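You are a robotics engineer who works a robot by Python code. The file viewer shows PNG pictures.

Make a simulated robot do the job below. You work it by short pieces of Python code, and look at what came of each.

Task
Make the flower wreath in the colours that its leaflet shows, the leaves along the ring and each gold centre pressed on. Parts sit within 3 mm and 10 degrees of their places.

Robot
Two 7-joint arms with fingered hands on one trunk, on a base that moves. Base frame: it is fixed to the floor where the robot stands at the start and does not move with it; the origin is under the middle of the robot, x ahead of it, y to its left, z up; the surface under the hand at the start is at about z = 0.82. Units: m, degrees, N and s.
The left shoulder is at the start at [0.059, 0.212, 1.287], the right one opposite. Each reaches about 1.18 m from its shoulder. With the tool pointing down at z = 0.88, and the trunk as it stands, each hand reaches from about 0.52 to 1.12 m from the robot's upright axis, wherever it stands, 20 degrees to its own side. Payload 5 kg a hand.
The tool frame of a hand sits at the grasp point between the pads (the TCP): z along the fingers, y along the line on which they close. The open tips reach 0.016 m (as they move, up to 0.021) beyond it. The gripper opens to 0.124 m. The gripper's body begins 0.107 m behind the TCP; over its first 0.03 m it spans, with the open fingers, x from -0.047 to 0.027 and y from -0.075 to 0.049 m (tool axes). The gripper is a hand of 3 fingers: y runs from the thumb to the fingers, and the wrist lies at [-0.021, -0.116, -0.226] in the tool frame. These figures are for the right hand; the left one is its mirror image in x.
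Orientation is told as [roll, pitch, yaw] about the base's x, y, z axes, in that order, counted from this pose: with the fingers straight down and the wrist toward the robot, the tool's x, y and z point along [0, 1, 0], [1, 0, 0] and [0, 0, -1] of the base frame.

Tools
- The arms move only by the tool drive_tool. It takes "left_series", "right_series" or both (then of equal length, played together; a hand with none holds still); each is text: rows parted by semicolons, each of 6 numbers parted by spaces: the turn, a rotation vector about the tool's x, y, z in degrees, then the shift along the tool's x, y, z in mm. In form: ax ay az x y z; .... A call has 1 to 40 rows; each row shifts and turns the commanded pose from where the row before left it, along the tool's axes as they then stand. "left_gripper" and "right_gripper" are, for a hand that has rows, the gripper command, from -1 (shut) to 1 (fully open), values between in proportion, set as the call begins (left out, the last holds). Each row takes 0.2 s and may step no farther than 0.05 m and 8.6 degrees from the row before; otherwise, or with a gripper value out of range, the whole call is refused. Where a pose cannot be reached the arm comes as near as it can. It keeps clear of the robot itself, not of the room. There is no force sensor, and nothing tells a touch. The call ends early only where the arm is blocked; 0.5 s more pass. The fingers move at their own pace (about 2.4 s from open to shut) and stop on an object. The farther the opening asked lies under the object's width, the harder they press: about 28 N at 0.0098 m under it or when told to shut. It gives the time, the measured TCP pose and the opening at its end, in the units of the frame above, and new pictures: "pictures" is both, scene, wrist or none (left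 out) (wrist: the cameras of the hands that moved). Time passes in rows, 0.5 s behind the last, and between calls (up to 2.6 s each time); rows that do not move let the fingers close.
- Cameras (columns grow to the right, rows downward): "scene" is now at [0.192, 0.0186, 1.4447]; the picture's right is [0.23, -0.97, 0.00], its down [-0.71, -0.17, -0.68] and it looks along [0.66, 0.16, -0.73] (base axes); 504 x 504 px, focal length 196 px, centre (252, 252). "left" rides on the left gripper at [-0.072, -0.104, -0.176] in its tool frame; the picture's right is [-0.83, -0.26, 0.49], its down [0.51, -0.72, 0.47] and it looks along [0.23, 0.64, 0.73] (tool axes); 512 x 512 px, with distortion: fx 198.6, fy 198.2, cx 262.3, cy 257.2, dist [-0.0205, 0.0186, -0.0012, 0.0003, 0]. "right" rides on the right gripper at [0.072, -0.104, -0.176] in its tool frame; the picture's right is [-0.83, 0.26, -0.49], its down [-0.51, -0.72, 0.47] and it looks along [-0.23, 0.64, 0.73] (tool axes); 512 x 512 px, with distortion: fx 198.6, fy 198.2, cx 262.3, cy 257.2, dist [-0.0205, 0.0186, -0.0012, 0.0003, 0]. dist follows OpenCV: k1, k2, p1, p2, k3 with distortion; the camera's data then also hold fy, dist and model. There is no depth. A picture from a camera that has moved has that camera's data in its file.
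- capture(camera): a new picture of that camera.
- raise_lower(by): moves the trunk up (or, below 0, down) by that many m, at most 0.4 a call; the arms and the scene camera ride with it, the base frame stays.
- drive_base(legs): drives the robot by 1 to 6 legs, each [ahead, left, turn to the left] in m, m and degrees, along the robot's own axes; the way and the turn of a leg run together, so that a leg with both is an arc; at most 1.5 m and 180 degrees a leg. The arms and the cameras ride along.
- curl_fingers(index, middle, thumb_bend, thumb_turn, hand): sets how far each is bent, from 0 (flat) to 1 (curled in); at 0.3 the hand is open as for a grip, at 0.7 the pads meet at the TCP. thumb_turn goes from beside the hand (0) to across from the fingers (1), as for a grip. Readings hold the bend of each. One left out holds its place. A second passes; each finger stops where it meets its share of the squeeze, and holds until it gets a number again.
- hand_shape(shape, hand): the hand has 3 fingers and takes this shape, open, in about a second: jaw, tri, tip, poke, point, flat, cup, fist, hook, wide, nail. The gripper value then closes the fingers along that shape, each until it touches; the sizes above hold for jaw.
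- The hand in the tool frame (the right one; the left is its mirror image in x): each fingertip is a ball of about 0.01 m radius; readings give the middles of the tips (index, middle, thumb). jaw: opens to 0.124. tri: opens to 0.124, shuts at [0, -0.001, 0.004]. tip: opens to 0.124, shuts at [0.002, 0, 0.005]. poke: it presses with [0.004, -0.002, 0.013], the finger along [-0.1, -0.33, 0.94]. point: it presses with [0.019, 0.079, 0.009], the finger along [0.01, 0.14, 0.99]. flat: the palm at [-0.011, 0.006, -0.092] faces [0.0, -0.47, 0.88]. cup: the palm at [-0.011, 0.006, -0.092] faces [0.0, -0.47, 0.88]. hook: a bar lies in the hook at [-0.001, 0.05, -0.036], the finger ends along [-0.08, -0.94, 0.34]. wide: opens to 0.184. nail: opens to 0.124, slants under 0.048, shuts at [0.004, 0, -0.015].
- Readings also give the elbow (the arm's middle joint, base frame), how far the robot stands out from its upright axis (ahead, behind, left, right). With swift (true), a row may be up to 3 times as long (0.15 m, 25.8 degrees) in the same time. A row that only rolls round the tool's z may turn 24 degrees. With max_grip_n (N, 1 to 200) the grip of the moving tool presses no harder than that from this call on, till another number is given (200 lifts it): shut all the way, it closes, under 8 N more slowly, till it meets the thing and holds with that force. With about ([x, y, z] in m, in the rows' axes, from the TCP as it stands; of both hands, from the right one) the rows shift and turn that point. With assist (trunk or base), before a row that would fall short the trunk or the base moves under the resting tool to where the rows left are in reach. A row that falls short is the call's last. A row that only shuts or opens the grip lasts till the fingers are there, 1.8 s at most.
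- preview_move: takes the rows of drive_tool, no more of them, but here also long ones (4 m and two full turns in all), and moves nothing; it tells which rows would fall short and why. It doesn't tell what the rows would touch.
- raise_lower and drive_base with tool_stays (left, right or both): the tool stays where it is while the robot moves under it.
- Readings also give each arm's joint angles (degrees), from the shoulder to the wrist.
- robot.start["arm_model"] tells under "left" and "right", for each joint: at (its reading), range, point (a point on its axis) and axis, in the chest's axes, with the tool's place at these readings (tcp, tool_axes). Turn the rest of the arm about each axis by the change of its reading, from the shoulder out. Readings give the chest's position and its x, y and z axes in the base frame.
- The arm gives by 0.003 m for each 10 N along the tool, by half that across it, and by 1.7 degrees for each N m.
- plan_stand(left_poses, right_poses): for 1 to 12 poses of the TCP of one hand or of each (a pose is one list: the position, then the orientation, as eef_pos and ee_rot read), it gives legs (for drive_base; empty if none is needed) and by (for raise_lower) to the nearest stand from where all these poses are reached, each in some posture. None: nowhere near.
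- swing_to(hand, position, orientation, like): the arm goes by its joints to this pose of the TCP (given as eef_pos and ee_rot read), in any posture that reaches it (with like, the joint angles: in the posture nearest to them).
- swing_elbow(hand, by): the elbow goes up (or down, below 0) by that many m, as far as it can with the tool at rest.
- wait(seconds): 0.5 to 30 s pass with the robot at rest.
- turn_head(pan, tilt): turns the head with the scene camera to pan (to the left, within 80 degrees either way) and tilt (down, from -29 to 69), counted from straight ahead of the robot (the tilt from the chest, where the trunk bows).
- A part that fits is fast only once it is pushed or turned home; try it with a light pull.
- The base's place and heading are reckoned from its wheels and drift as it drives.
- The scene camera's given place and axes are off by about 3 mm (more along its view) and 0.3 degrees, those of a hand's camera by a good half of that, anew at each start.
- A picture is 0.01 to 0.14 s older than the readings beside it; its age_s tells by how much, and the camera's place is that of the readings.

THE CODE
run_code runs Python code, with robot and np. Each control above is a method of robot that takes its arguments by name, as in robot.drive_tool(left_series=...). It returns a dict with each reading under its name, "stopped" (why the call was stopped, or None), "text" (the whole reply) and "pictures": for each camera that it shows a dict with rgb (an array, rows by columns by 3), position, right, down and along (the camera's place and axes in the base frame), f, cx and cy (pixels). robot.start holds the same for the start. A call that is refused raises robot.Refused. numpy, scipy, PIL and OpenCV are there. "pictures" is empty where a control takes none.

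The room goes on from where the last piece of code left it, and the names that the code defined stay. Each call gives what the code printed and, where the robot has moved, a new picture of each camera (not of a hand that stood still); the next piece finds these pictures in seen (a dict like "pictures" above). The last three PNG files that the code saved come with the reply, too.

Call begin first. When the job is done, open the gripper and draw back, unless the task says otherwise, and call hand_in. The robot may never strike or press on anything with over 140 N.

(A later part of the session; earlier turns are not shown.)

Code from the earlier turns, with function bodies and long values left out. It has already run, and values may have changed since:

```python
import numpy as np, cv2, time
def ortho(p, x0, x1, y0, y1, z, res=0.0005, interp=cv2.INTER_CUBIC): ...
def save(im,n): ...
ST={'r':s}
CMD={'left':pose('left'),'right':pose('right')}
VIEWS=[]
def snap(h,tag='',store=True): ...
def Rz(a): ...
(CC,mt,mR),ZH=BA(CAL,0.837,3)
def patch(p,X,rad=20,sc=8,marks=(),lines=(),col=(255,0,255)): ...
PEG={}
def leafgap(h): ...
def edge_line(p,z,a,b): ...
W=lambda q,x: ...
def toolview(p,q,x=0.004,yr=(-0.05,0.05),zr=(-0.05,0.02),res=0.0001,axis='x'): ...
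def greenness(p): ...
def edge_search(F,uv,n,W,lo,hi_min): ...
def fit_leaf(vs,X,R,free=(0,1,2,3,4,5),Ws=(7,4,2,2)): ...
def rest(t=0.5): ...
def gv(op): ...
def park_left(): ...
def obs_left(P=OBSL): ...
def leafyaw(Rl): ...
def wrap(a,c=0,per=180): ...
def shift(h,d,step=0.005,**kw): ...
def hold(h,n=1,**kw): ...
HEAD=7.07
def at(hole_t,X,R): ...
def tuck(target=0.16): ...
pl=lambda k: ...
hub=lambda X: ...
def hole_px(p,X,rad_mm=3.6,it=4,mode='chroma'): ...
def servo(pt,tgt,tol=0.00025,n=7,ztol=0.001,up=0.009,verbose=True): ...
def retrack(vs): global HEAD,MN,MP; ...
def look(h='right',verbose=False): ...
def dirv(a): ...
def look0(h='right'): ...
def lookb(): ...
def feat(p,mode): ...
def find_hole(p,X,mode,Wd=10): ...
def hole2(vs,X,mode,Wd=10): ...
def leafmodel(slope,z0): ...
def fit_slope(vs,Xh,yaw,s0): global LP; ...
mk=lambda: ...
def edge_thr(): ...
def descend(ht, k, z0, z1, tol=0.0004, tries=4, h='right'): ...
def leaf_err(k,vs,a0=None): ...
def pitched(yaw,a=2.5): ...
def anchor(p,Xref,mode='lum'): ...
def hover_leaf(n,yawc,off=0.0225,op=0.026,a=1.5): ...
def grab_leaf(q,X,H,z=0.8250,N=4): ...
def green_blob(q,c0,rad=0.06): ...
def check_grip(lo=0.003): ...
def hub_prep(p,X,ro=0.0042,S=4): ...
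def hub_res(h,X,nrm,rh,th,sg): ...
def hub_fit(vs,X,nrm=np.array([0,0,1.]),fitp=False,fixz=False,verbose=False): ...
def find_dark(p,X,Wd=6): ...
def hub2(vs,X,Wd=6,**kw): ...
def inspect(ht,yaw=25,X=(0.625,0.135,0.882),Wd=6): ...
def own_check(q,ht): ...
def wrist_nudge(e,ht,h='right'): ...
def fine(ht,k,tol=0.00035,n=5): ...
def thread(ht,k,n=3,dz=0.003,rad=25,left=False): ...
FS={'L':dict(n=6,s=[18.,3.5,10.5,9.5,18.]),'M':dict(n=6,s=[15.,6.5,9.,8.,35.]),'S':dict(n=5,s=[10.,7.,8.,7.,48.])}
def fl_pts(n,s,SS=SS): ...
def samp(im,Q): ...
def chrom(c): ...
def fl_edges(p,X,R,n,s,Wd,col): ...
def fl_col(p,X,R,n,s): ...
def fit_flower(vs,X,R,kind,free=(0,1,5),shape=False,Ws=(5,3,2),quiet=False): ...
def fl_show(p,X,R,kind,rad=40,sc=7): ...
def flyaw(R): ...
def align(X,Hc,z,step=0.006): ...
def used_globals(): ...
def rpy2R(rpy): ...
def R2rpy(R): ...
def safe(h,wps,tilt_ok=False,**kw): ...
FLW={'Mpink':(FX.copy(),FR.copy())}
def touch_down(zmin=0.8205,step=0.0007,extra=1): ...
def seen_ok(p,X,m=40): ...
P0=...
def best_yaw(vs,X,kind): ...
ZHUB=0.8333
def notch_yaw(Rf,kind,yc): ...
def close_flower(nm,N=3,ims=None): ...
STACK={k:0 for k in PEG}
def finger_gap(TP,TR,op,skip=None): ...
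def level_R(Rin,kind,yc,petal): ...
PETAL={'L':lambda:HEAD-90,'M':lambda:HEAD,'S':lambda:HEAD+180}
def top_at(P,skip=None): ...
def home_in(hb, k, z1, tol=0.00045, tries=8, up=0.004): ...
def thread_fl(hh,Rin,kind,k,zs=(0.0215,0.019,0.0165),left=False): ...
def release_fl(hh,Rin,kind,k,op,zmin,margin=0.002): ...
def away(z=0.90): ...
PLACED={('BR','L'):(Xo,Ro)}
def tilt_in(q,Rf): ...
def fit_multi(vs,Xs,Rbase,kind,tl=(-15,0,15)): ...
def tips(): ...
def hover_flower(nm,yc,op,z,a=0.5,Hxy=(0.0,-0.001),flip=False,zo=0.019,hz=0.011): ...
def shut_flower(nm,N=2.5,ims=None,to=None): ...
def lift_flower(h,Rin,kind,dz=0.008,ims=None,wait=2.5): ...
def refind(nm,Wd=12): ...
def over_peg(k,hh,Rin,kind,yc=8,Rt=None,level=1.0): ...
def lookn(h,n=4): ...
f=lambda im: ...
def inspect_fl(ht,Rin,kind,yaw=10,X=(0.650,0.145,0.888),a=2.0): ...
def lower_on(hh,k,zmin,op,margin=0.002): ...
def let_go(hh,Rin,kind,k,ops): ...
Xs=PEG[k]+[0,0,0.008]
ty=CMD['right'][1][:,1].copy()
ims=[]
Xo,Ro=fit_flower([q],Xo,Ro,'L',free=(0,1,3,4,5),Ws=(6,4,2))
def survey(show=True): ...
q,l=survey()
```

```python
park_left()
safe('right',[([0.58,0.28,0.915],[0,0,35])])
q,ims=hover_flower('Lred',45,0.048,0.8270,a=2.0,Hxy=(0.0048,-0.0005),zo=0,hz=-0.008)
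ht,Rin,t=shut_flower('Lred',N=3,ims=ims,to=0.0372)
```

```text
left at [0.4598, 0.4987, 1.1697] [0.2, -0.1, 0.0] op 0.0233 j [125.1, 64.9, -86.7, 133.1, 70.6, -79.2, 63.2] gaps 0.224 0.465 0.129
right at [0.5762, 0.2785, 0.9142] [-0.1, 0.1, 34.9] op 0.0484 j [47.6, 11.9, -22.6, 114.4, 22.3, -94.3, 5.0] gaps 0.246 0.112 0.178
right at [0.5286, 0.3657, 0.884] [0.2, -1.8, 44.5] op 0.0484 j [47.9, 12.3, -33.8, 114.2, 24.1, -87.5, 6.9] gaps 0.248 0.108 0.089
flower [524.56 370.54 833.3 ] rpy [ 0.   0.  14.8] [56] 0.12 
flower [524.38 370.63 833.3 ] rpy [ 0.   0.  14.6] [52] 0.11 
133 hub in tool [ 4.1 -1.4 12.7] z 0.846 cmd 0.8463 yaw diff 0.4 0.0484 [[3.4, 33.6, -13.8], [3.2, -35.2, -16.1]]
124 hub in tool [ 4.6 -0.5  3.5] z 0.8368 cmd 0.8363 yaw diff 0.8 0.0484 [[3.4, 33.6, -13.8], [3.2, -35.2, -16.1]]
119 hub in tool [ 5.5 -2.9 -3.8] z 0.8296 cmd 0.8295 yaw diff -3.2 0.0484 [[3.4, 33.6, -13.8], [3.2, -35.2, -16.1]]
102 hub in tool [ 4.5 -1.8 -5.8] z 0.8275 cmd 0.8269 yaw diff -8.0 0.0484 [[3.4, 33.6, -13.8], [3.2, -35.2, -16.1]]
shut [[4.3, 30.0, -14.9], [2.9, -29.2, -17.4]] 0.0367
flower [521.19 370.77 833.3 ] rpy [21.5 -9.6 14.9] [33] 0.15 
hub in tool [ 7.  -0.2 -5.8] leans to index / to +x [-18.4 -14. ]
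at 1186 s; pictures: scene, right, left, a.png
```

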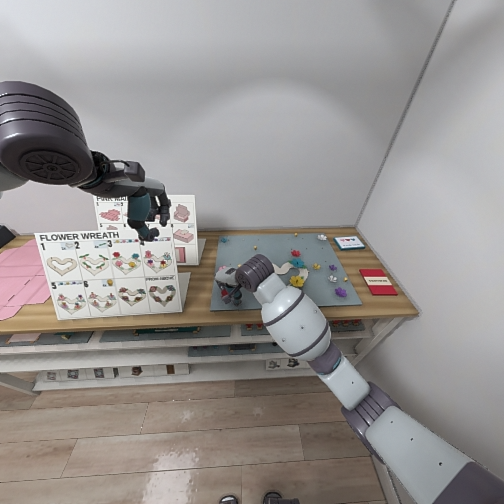

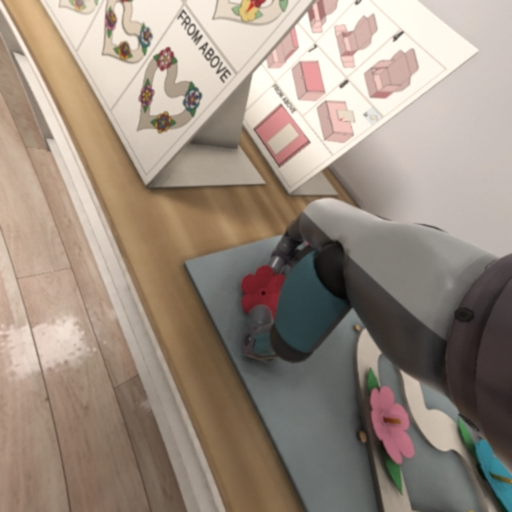

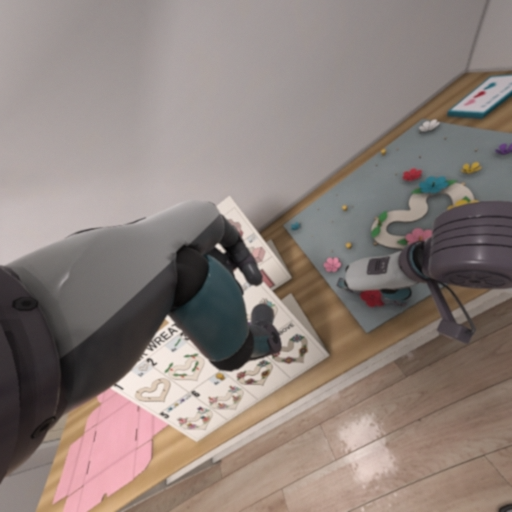

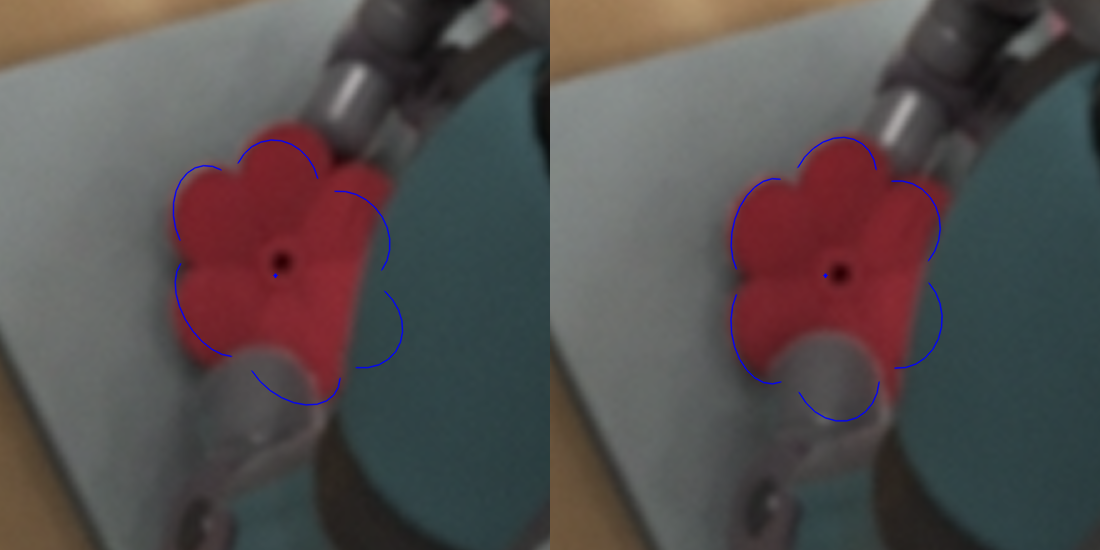

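```python
hold('right',1,right_gripper=gv(0.048)); rest(0.8); ty=CMD['right'][1][:,1].copy(); ty[2]=0
q1=lookb(); shift('right',-0.002*ty+[0,0,0.004],0.002); rest(); q2=lookb(); shift('right',[0,0,0.016],0.004); rest(0.8); q3=lookb()
Hh=np.array([0.004,0,-0.004]); save(np.hstack([patch(p,W(p,Hh),55,4) for p in (q1,q2,q3)]),'a.png')
q=refind('Lred')
```

```text
flower [523.61 369.67 833.3 ] rpy [ 0.   0.  14.2] [55] 0.12
at 1191 s; pictures: scene, right, a.png
```

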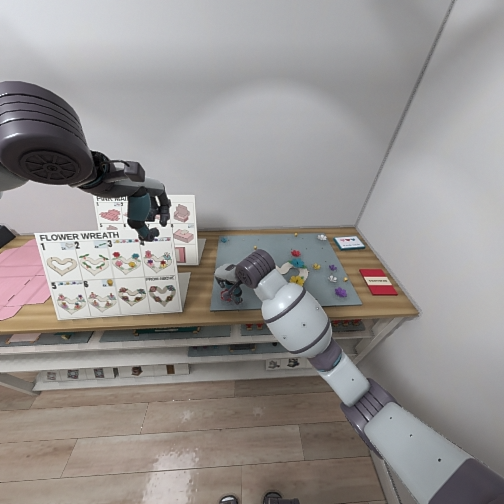

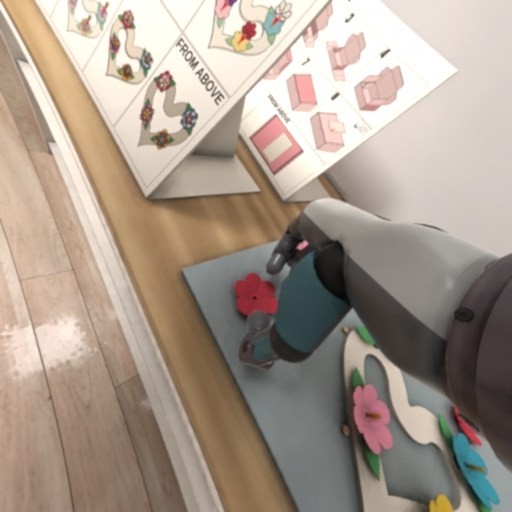

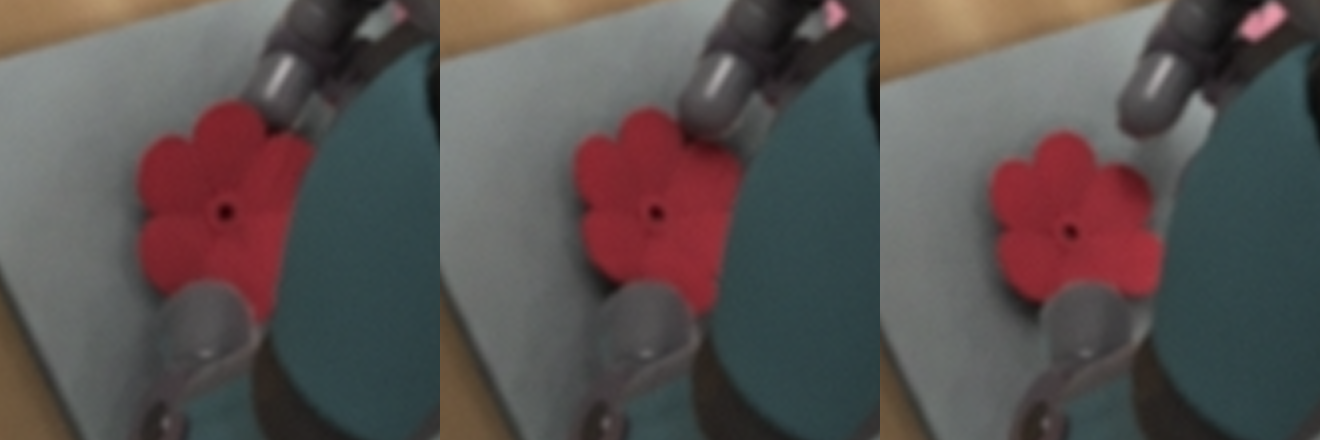

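```python
def hover_flower(nm,yc,op,z,a=2.0,Hxy=(0.0048,-0.0002),Hd=(0.0048,0.0012),flip=False,start=True,tip=False):
    kind=nm[0]; X,Rf=FLW[nm]; X=np.r_[X[:2],ZHUB]; Rf=Rz(flyaw(Rf)); Hh=np.r_[Hd,-0.008]; He=np.r_[Hxy,-0.008]
    ny=lambda Rf:notch_yaw(Rf@Rz(180/FS[kind]['n']*tip),kind,yc+180*flip)-180*flip
    Rt=pitched(ny(Rf),a)
    if start:
        safe('right',[(np.r_[(X-Rt@Hh)[:2],0.885],Rt)],grip=gv(op)); rest(0.6)
        q=lookb(); X1,Rf=fit_flower([q],X,Rf,kind)
        if np.linalg.norm(X1-X)>0.006: raise RuntimeError('flower moved')
        X=X1; Rt=pitched(ny(Rf),a)
    safe('right',[(np.r_[(X-Rt@Hh)[:2],0.858],Rt,0.015)],quiet=True); rest(0.6)
    q=lookb(); X,Rf=fit_flower([q],X,Rf,kind); ims=[fl_show(q,X,Rf,kind,55,5)]
    for zz,st,Ht,g in ((0.847,0.006,Hh,1),(0.841,0.003,Hh,0.8),(0.837,0.002,Hh,0.7),(z+0.0065,0.002,Hh,0.6),(z+0.003,0.002,Hh,0.6),(z,0.002,He,0.7)):
        d=g*(X-W(q,Ht)); shift('right',[d[0],d[1],zz-q['TP'][2]],st); rest()
        q=lookb(); X,Rf=fit_flower([q],X,Rf,kind,quiet=True); print(q['n'],'hub',(q['TR'].T@(X-q['TP'])*1000).round(1),'z',round(q['TP'][2],4),'dyaw',round(ny(Rf)-R2rpy(q['TR'])[2],1),end=' | ')
    X5,R5=fit_flower([q],X,Rf,kind,free=(0,1,3,4,5),quiet=True); t=tilt_in(q,R5); print('\ntilt',t,tips().round(1).tolist())
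    FLW[nm]=(X,Rf); ims.append(fl_show(q,X,Rf,kind,55,5)); save(np.hstack(ims),'a.png')
    if np.abs(t).max()>4.5: raise RuntimeError('tipped')
    return q,ims
q,ims=hover_flower('Lred',45,0.048,0.8270,start=False)
ht,Rin,t=shut_flower('Lred',N=3,ims=ims,to=0.0372)
```

```text
flower [523.46 369.71 833.3 ] rpy [ 0.   0.  14.2] [53] 0.12 
142 hub [ 5.1  0.6 14.6] z 0.8479 dyaw 0.3 | 126 hub [4.7 1.4 6.1] z 0.8394 dyaw 0.3 | 119 hub [3.8 1.  4.1] z 0.8373 dyaw 0.2 | 116 hub [4.8 0.6 0.2] z 0.8335 dyaw 0.1 | 111 hub [ 5.6  1.3 -3. ] z 0.8302 dyaw 0.4 | 104 hub [ 3.9  0.5 -6. ] z 0.8273 dyaw -0.1 | 
tilt [0.6 2.1] [[2.8, 33.9, -14.7], [3.6, -35.2, -16.6]]
shut [[3.2, 32.0, -15.3], [2.9, -32.3, -16.7]] 0.0434
flower [523.92 369.64 833.3 ] rpy [-1.4 -0.  14.2] [45] 0.13 
hub in tool [ 3.9  0.9 -5.9] leans to index / to +x [0.7 1.3]
at 1203 s; pictures: scene, right, a.png
```

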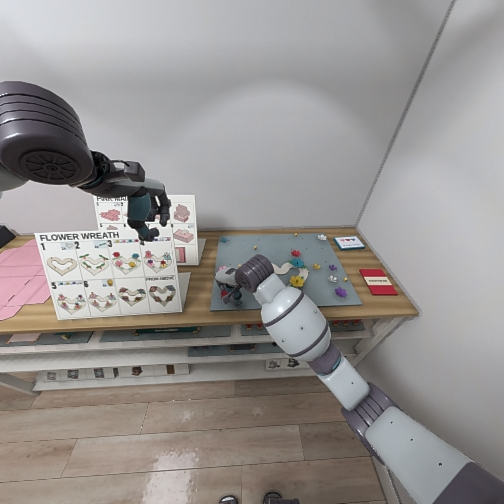

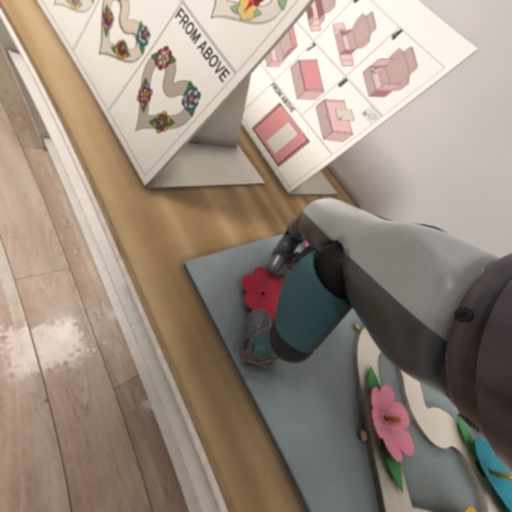

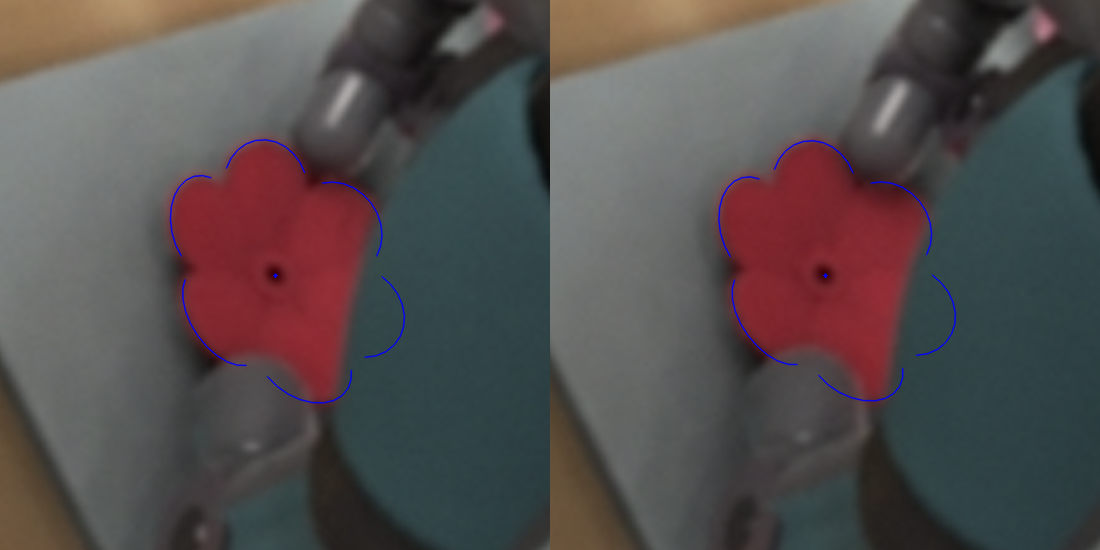

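```python
def seat_index(nm,ht,Rin,opmax,n=4):
    kind=nm[0]
    for i in range(n):
        if ST['r']['right_opening']<opmax: break
        ty=CMD['right'][1][:,1].copy(); ty[2]=0; shift('right',0.0008*ty,0.001); rest(1.5); qb=lookb()
        Xb,Rb=fit_flower([qb],np.r_[W(qb,ht)[:2],ZHUB],qb['TR']@Rin,kind,free=(0,1,3,4,5),quiet=True); ht=qb['TR'].T@(Xb-qb['TP']); Rin=qb['TR'].T@Rb
        print(ST['r']['right_opening'],(ht*1000).round(1),tilt_in(qb,Rb)); save(fl_show(qb,Xb,Rb,kind,55,6),'a.png')
    return ht,Rin
ht,Rin=seat_index('Lred',ht,Rin,0.0412)
```

```text
0.0434 [ 4.1  0.6 -5.5] [0.9 0.4]
0.0434 [ 3.8  0.6 -5.8] [1.  1.3]
0.0434 [ 4.   0.4 -5.8] [1.1 0.6]
0.0434 [ 3.9  0.5 -5.5] [1.1 1.5]
at 1211 s; pictures: scene, a.png
```

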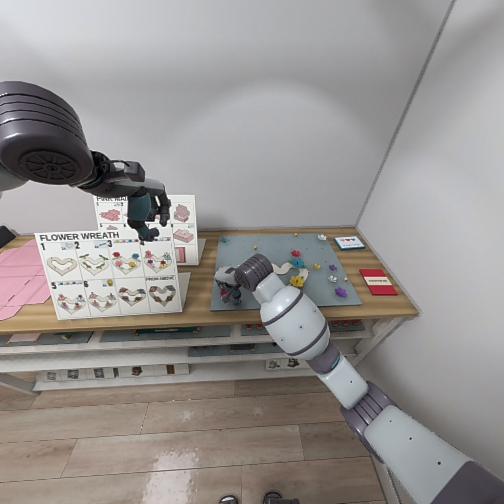

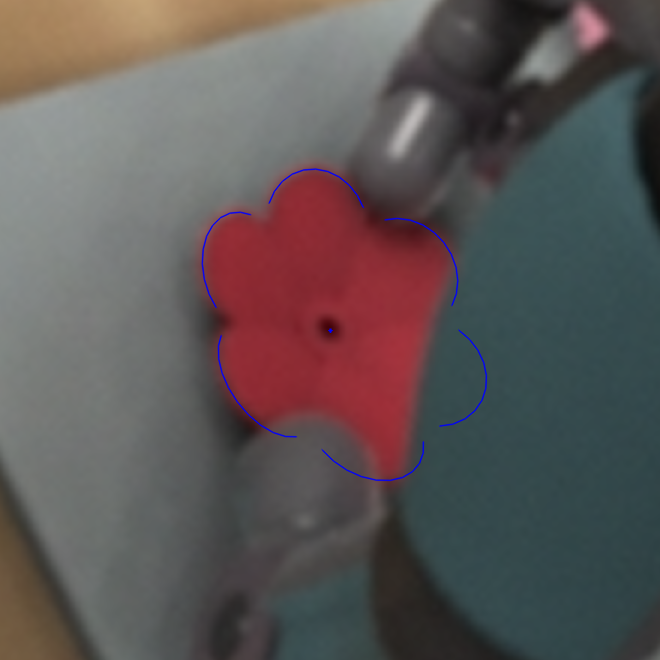

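```python
ims=ims[-1:]
ht,Rin=lift_flower(ht,Rin,'L',dz=0.004,ims=ims,wait=2)
ht,Rin=lift_flower(ht,Rin,'L',dz=0.003,ims=ims,wait=8)
```

```text
up [[4.2, 28.8, -15.3], [3.4, -31.1, -17.1]] 0.0394 [0.5291, 0.3693, 0.8307]
flower [524.96 370.12 836.52] rpy [-2.7  0.3 14. ] [45] 0.12 
[ 4.9 -1.8 -5.5] [1.6 2.2]
up [[4.2, 28.8, -15.3], [3.4, -31.1, -17.1]] 0.0393 [0.5274, 0.369, 0.8334]
flower [524.03 369.92 839.34] rpy [-2.3  0.3 14. ] [45] 0.18 
[ 5.  -2.1 -5.6] [1.5 1.8]
at 1222 s; pictures: scene, right, a.png
```

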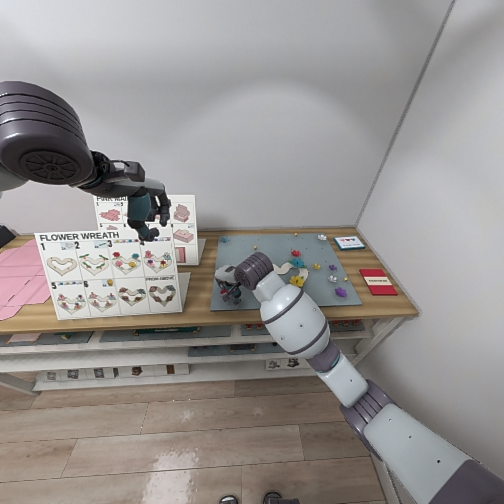

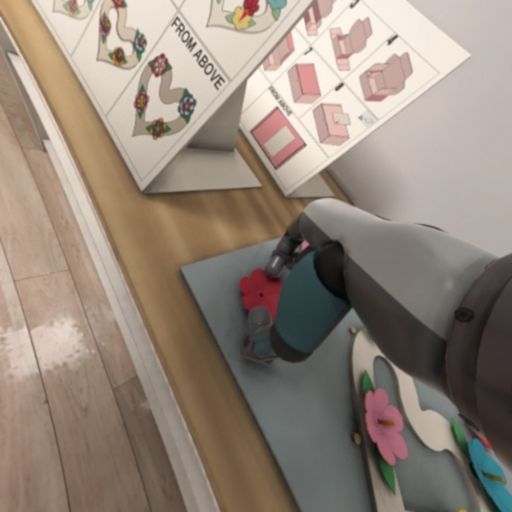

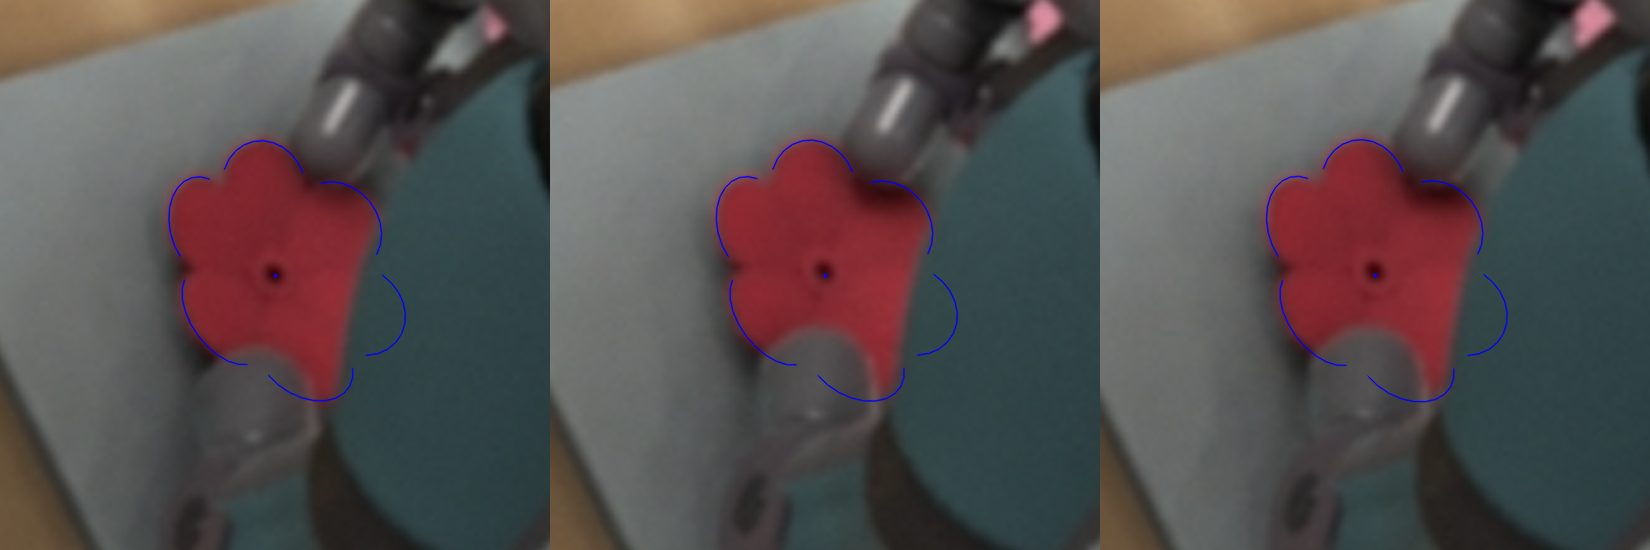

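```python
ht=np.array([0.004,-0.0005,-0.003])
safe('right',[(np.r_[CMD['right'][0][:2],0.885],CMD['right'][1],0.008)],quiet=True); print(ST['r']['right_opening'])
hh,ho,Rin=inspect_fl(ht,Rin,'L')
k='TL'
q,ok=over_peg(k,hh,Rin,'L',level=0.7)
if ok: q=thread_fl(hh,Rin,'L',k,zs=(0.0235,0.0205,0.018))
```

```text
0.0393
left at [0.643, 0.2815, 0.9017] [0.4, 0.1, -24.9] op 0.0233 j [104.4, 31.3, -98.9, 100.1, 52.1, -51.8, 50.9] gaps 0.175 0.201 0.057
flower [649.54 142.23 886.68] rpy [ -1.6  -1.6 -19.1] [44, 51] 0.09 
hub [649.61 142.49 886.88] rms 1.0  [[-31.0, 45.0, 63.0], [-27.0, 11.0, 50.0]]
154 165 0.06 0.06 hole in tool [ 3.82  1.01 -1.38] outline [ 3.58  0.89 -1.19]
flower [649.53 142.22 886.69] rpy [ -1.6  -1.7 -19.2] [44, 49] 0.1 
hub [649.74 142.42 886.68] rms 0.9  [[-31.0, 45.0, 61.0], [-26.0, 12.0, 48.0]]
154 160 0.06 0.06 hole in tool [ 3.72  1.11 -1.19] outline [ 3.57  0.87 -1.21]
opening 0.0392
hand [ 1.5 -1.6  6.2] finger gap at hub 20/17/14: [12.8, 9.8, 6.8]
left at [0.4568, 0.5008, 1.1699] [0.1, -0.1, 0.1] op 0.0233 j [124.1, 64.8, -87.2, 133.2, 69.8, -79.1, 63.6] gaps 0.171 0.466 0.129
right at [0.681, 0.2403, 0.8798] [1.4, -1.8, 6.4] op 0.0392 j [51.4, 11.9, -23.6, 102.1, 7.2, -87.8, 26.5] gaps 0.247 0.078 0.219
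  hole seen vs model [0.03 0.18 0.  ] 0.0392
[[0.4, -0.3, 31.2], [0.4, -0.3, 29.7], [0.4, -0.3, 28.8], [-0.7, -0.4, 27.6], [0.3, -0.3, 26.7], [0.3, -0.2, 25.3], [-0.8, -0.3, 24.3], [0.2, -0.3, 23.5]]
model-peg [ 0.92  0.16 23.64] outline-model [-0.37 -0.08  0.  ] 0.0392
model-peg [ 0.92  0.2  20.82] outline-model [-0.4   0.06  0.  ] 0.0392
model-peg [ 0.06  0.03 17.39] outline-model [-0.37  0.02  0.  ] 0.0392
at 1258 s; pictures: scene, right, a.png
```

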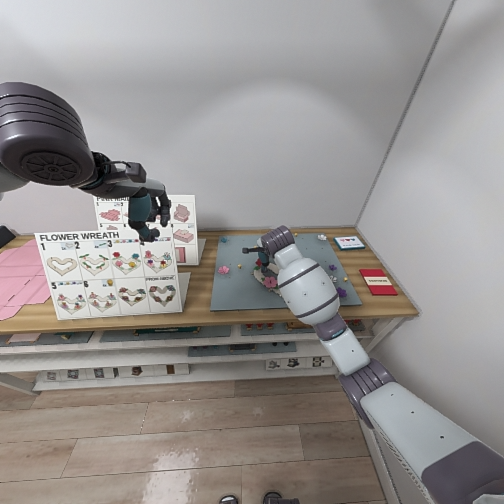

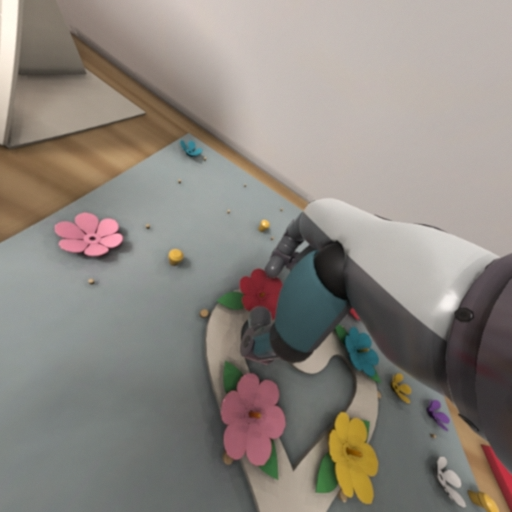

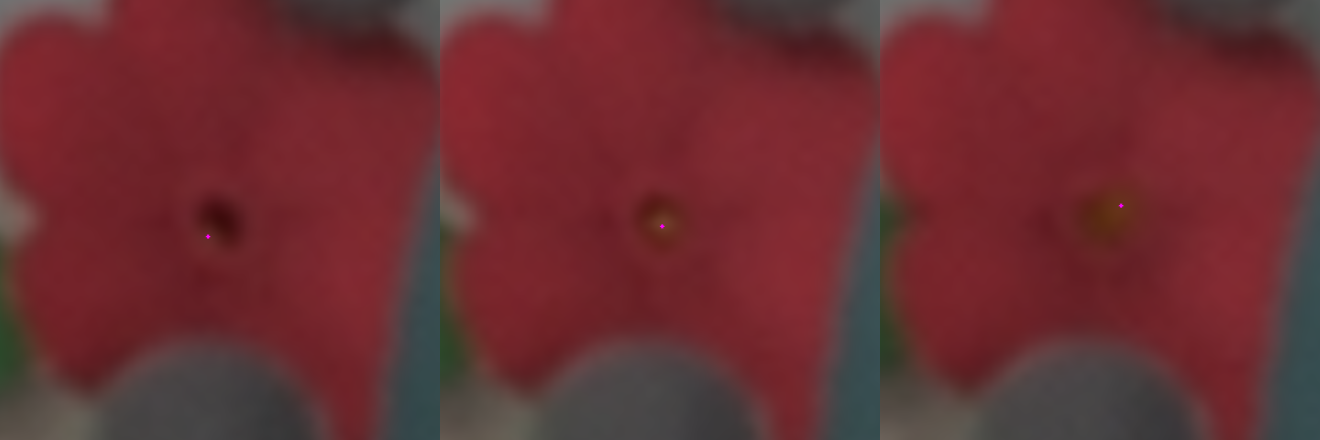

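```python
lower_on(hh,k,0.0115,0.048)
free=let_go(hh,Rin,'L',k,(0.044,0.048))
```

```text
release at [ 0.1  0.1 12.3] finger gap 4.8
flower [684.46 245.27 843.14] rpy [ -0.5  -3.4 -14.4] [45] 0.14 
op 0.0432 seat offset [ 1.7 -1.   0. ] tilt 3.4 ring dx [-1.  -1.7 -0.   0.3 -0.3 -0.9]
flower [684.05 245.14 843.14] rpy [ 2.  -3.  -2.6] [43] 0.09 
op 0.0482 seat offset [ 1.3 -1.1  0. ] tilt 3.6 ring dx [-1.  -1.8 -0.   0.3 -0.3 -0.9]
free
at 1264 s; pictures: scene, right, b.png
```

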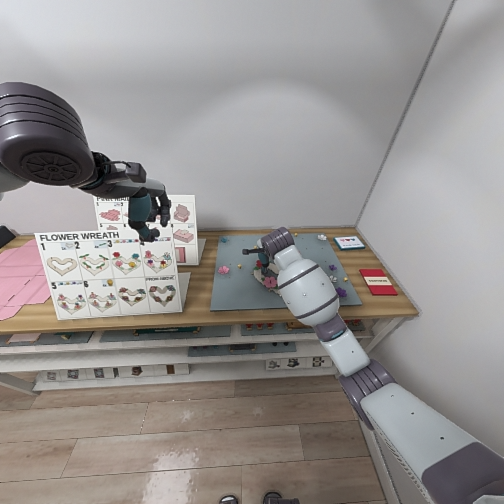

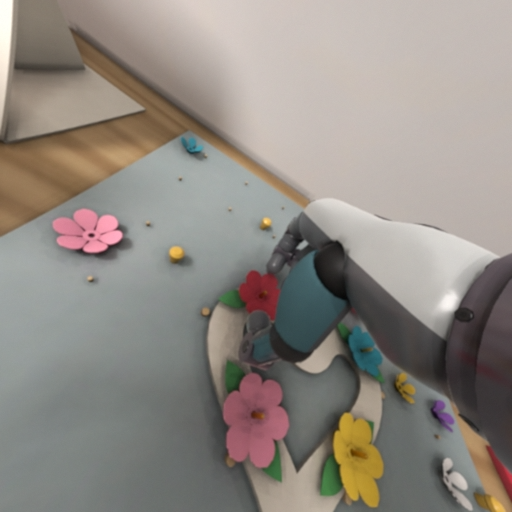

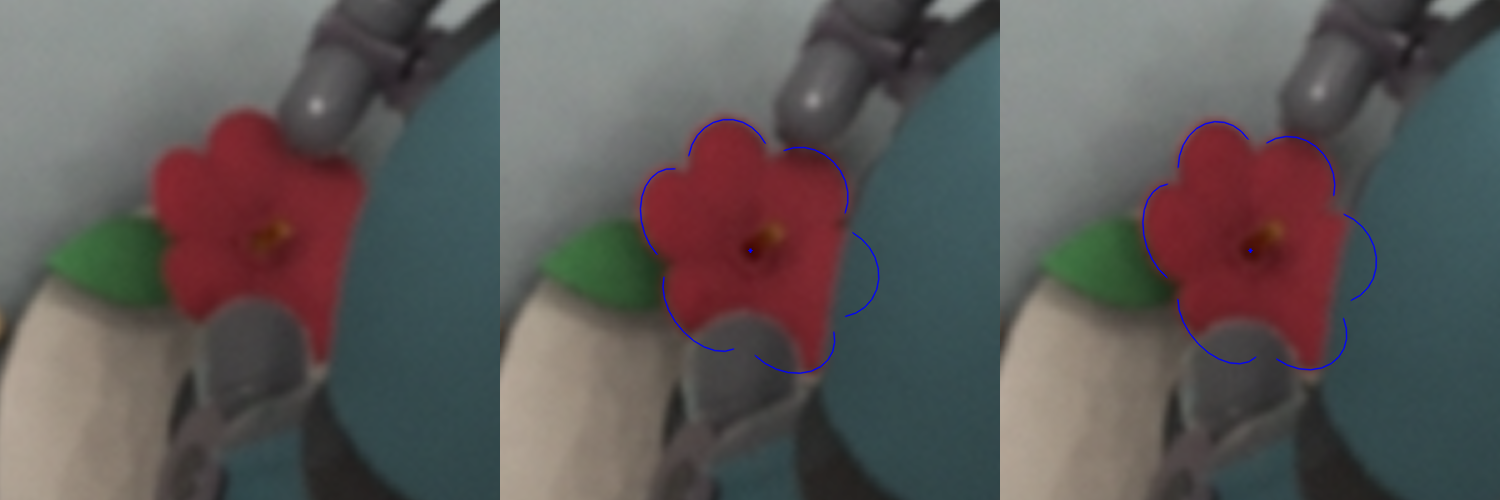

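```python
Xs=PEG[k]+[0,0,0.008]; ims=[]; Ro=PLACED[(k,'L')][1]
for op in (0.053,):
    hold('right',1,right_gripper=gv(op)); rest(1.0); q=lookn('right'); Xo,Ro=fit_flower([q],Xs,Rz(flyaw(Ro)),'L',free=(0,1,3,4,5),Ws=(6,4,2)); print((Xo-Xs)*1000,tips().tolist(),q['dx'].round(1)); ims.append(fl_show(q,Xo,Ro,'L',50,6))
l=lookn('left'); ims.append(fl_show(l,Xo,Ro,'L',25,12))
save(np.hstack(ims),'a.png')
```

```text
flower [682.28 245.81 843.14] rpy [-1.5  0.2 -2.7] [52] 0.12 
[-0.51382268 -0.46612933  0.        ] [[1.9, 35.9, -10.200000000000001], [2.0, -37.400000000000006, -11.1]] [-1.  -1.7 -0.   0.3 -0.3 -0.8]
at 1265 s; pictures: scene, right, a.png
```

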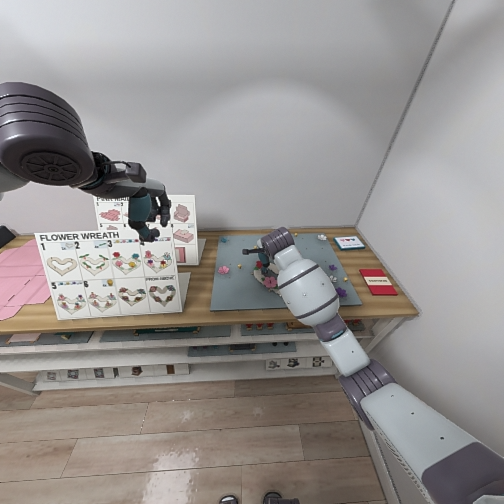

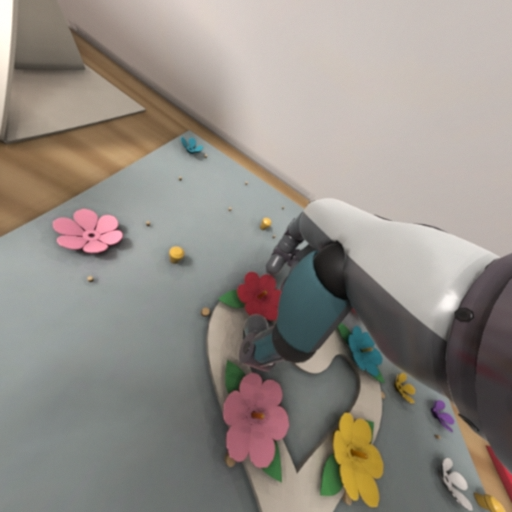

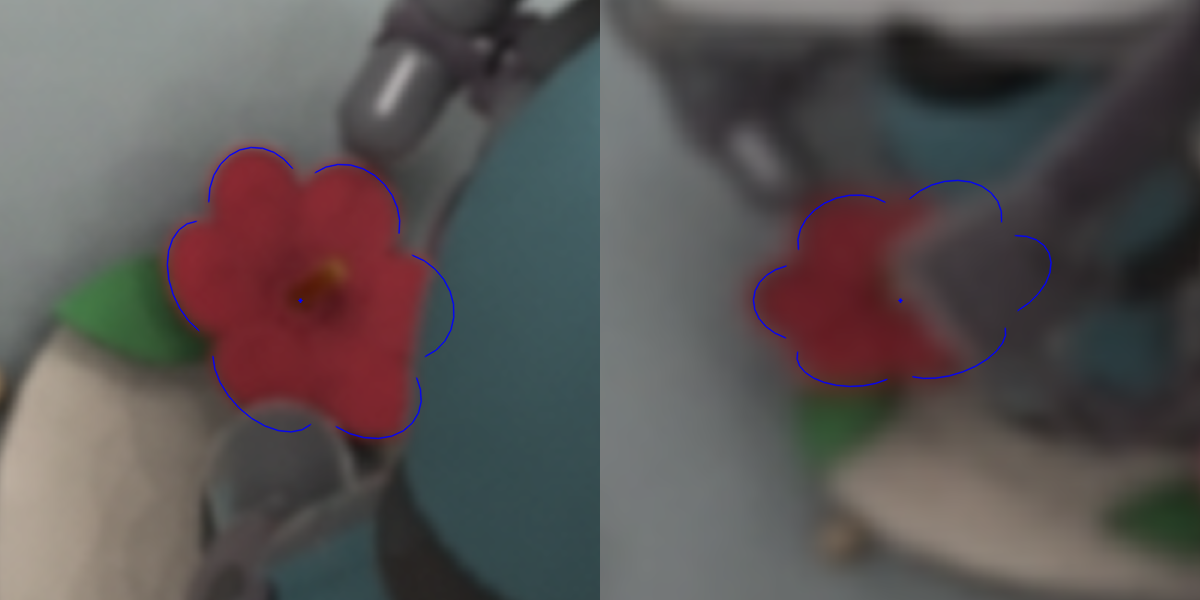

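```python
def spin_flower(k,kind,Rf,yaw,azc,rb,zc,tol=2.5):
    # index ball in the notch nearest to azimuth azc, walked round the peg
    per=360/FS[kind]['n']; lv={'L':1,'M':2,'S':3}[kind]; Xs=PEG[k]+[0,0,0.004*(1+lv)]
    err=lambda Rf:(flyaw(Rf)-PETAL[kind]()+per/2)%per-per/2
    az=notch_yaw(Rf,kind,azc); Rt=pitched(yaw,1.0); B=tips()[0]*1e-3+[0.001,0.001,0]
    P=lambda az,z,r=rb:PEG[k]+[r*np.cos(np.radians(az)),r*np.sin(np.radians(az)),z]
    safe('right',[(at(B,P(az,zc+0.022,rb+0.002),Rt),Rt,0.015)],quiet=True); rest()
    def goto(X,st=0.003):
        q=look(); shift('right',X-W(q,B),st); rest()
    goto(P(az,zc+0.009,rb+0.002)); goto(P(az,zc+0.003,rb+0.002)); goto(P(az,zc,rb+0.001)); ims=[]
    sg=-np.sign(err(Rf))
    for i in range(12):
        q=look(); X,Rf=fit_flower([q],Xs,Rz(flyaw(Rf)),kind,free=(0,1,3,4,5),quiet=True); e=err(Rf); d=W(q,B)-PEG[k]
        print('ball az %.1f r %.1f z %.1f  flower error %.1f tilt %.1f'%(np.degrees(np.arctan2(d[1],d[0])),np.hypot(d[0],d[1])*1000,d[2]*1000,e,np.degrees(np.arccos(Rf[2,2]))))
        if i in (0,3): ims.append(fl_show(q,X,Rf,kind,50,5))
        if -sg*e<tol: break
        az+=sg*min(4.0,abs(e)); goto(P(az,zc),0.0015)
    ims.append(fl_show(q,X,Rf,kind,50,5)); save(np.hstack(ims),'a.png')
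    goto(P(az-sg*2.5,zc+0.002,rb+0.0025),0.002); away(); return Rf
shift('right',[0,0,0.018],0.004); rest(); q=look(); Xo,Ro=fit_flower([q],Xs,Ro,'L',free=(0,1,3,4,5)); print((Xo-Xs)*1000)
Ro=spin_flower('TL','L',Ro,-5,27,0.0338,0.0165)
q=look(); Xo,Ro=fit_flower([q],Xs,Ro,'L',free=(0,1,3,4,5)); leaf_err('TL',[q])
```

```text
flower [682.34 245.92 843.14] rpy [-0.4  0.1 -2.5] [54] 0.1 
[-0.45172048 -0.35622731  0.        ]
ball az 27.4 r 35.3 z 17.6  flower error 20.8 tilt 0.7
ball az 24.5 r 33.5 z 16.6  flower error 19.1 tilt 1.4
ball az 18.4 r 34.3 z 15.2  flower error 15.8 tilt 1.4
ball az 15.9 r 34.1 z 16.7  flower error 14.4 tilt 0.7
ball az 11.9 r 33.7 z 16.9  flower error 8.9 tilt 1.0
ball az 7.8 r 33.4 z 16.9  flower error 3.7 tilt 1.1
ball az 3.7 r 33.3 z 16.0  flower error -2.0 tilt 1.2
flower [681.84 245.81 843.14] rpy [ -1.7   0.2 -24.9] [49] 0.12 
leaf [683.53 245.39 838.14] rpy [  0.    0.  -55.5] [32] 0.27
  leaf TL angle error -1.9 offset [ 0.7 -0.9  3. ]
at 1284 s; pictures: scene, right, a.png
```

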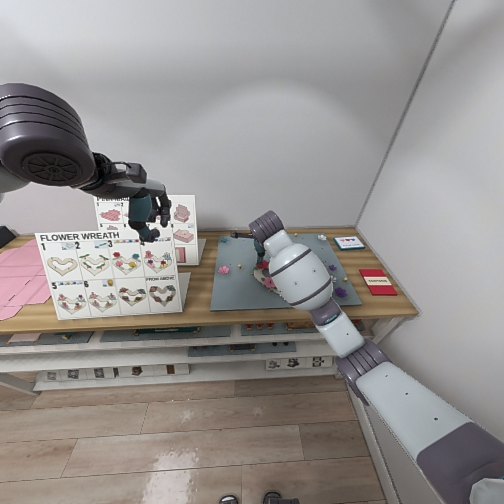

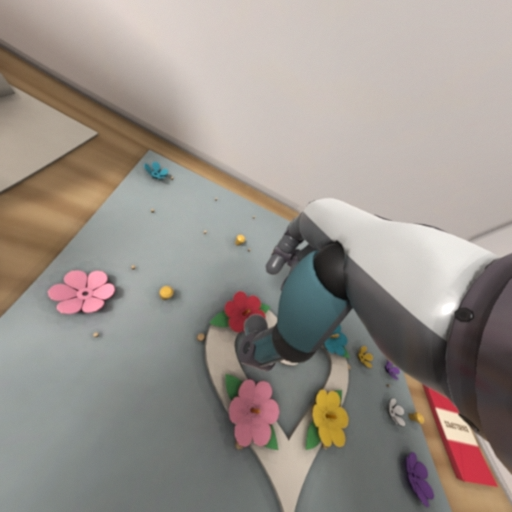

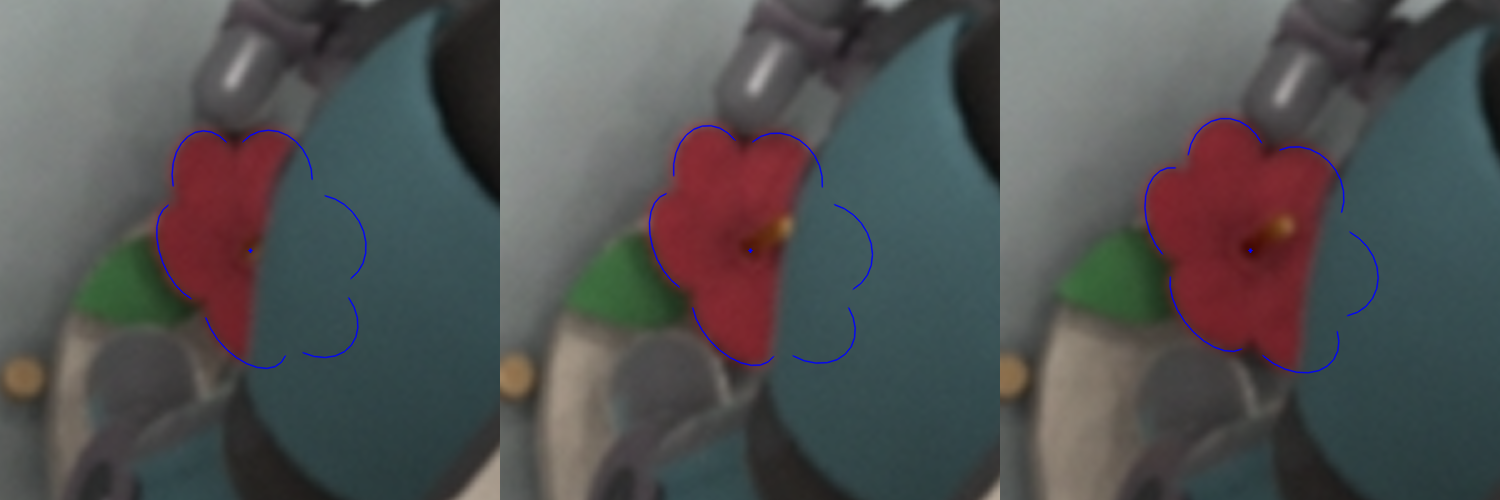

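```python
hold('right',1,right_gripper=gv(0.048))
q,l=survey()
for kk in PEG:
    leaf_err(kk,[q,l]); X1,R1=fit_flower([q,l],PEG[kk]+[0,0,0.008],Rz(HEAD-90),'L',free=range(6)); print('   ',kk,((X1-PEG[kk])*1000).round(1))
c=[v for v in VIEWS[-200:] if v.get('h')=='right' and abs(v['tp'][0]-0.528)<0.006 and v['tp'][2]<0.835]
im=np.mean([v['rgb'].astype(float) for v in c[-1:]],0).astype(np.uint8)
save(cv2.resize(im[20:160,100:240],None,fx=6,fy=6,interpolation=cv2.INTER_CUBIC),'b.png')
Xt=np.r_[P0['Mpurple'],ZHUB]; FLW['Mpurple']=fit_flower([q],Xt,best_yaw([q],Xt,'M'),'M')
Xt=np.r_[P0['Mred'],ZHUB]; FLW['Mred']=fit_flower([l],Xt,best_yaw([l],Xt,'M'),'M')
```

```text
tuck 0.101 -> 0.179
left at [0.6192, 0.3191, 0.9373] [0.0, 0.1, -24.6] op 0.0233 j [107.5, 37.2, -98.5, 106.3, 54.8, -53.0, 50.0] gaps 0.149 0.238 0.069
ring moved [-0.07 -0.01] [[-0.0, 0.6], [0.4, 0.7]] heading 6.89
193 0.05 [ 0.2  0.1  0.3  0.  -0.1  0.2] 186 0.05 [-0.1  0.   0.1 -0.1 -0.3 -0.7]
leaf [682.73 246.75 839.31] rpy [ -3.1   1.6 -54.6] [34, 26] 0.06
  leaf TL angle error -1.0 offset [-0.3 -0.2  4.2]
flower [682.4  246.44 842.72] rpy [ -0.6  -0.5 -85. ] [66, 66] 0.12 
    TL [-0.6 -0.5  7.6]
leaf [701.36  95.28 838.96] rpy [  -2.1   -1.1 -115.7] [46, 52] 0.08
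  leaf TR angle error -3.1 offset [-0.2  0.5  3.8]
flower [701.49  95.15 842.68] rpy [ -0.5   0.2 -84. ] [66, 66] 0.1 
    TR [-0.   0.4  7.5]
leaf [587.77 211.7  838.95] rpy [ -10.    -1.5 -124.3] [32, 33] 0.09
  leaf BL angle error 0.2 offset [-0.2  0.4  3.8]
flower [588.17 211.24 843.49] rpy [  0.7   0.5 -82. ] [65, 66] 0.16 
    BL [ 0.2 -0.1  8.3]
leaf [600.53 106.21 839.07] rpy [ -8.2   1.9 -41.9] [43, 42] 0.16
  leaf BR angle error -0.1 offset [ 0.1 -0.9  3.9]
flower [600.3  107.22 843.42] rpy [  0.6  -1.1 -83.8] [66, 66] 0.15 
    BR [-0.1  0.1  8.3]
flower [565.38 -55.59 833.3 ] rpy [ 0.   0.  56.8] [66] 0.08 
flower [772.04  95.33 833.3 ] rpy [ 0.   0.  14.4] [64] 0.22
at 1296 s; pictures: scene, right, left, a.png, b.png
```

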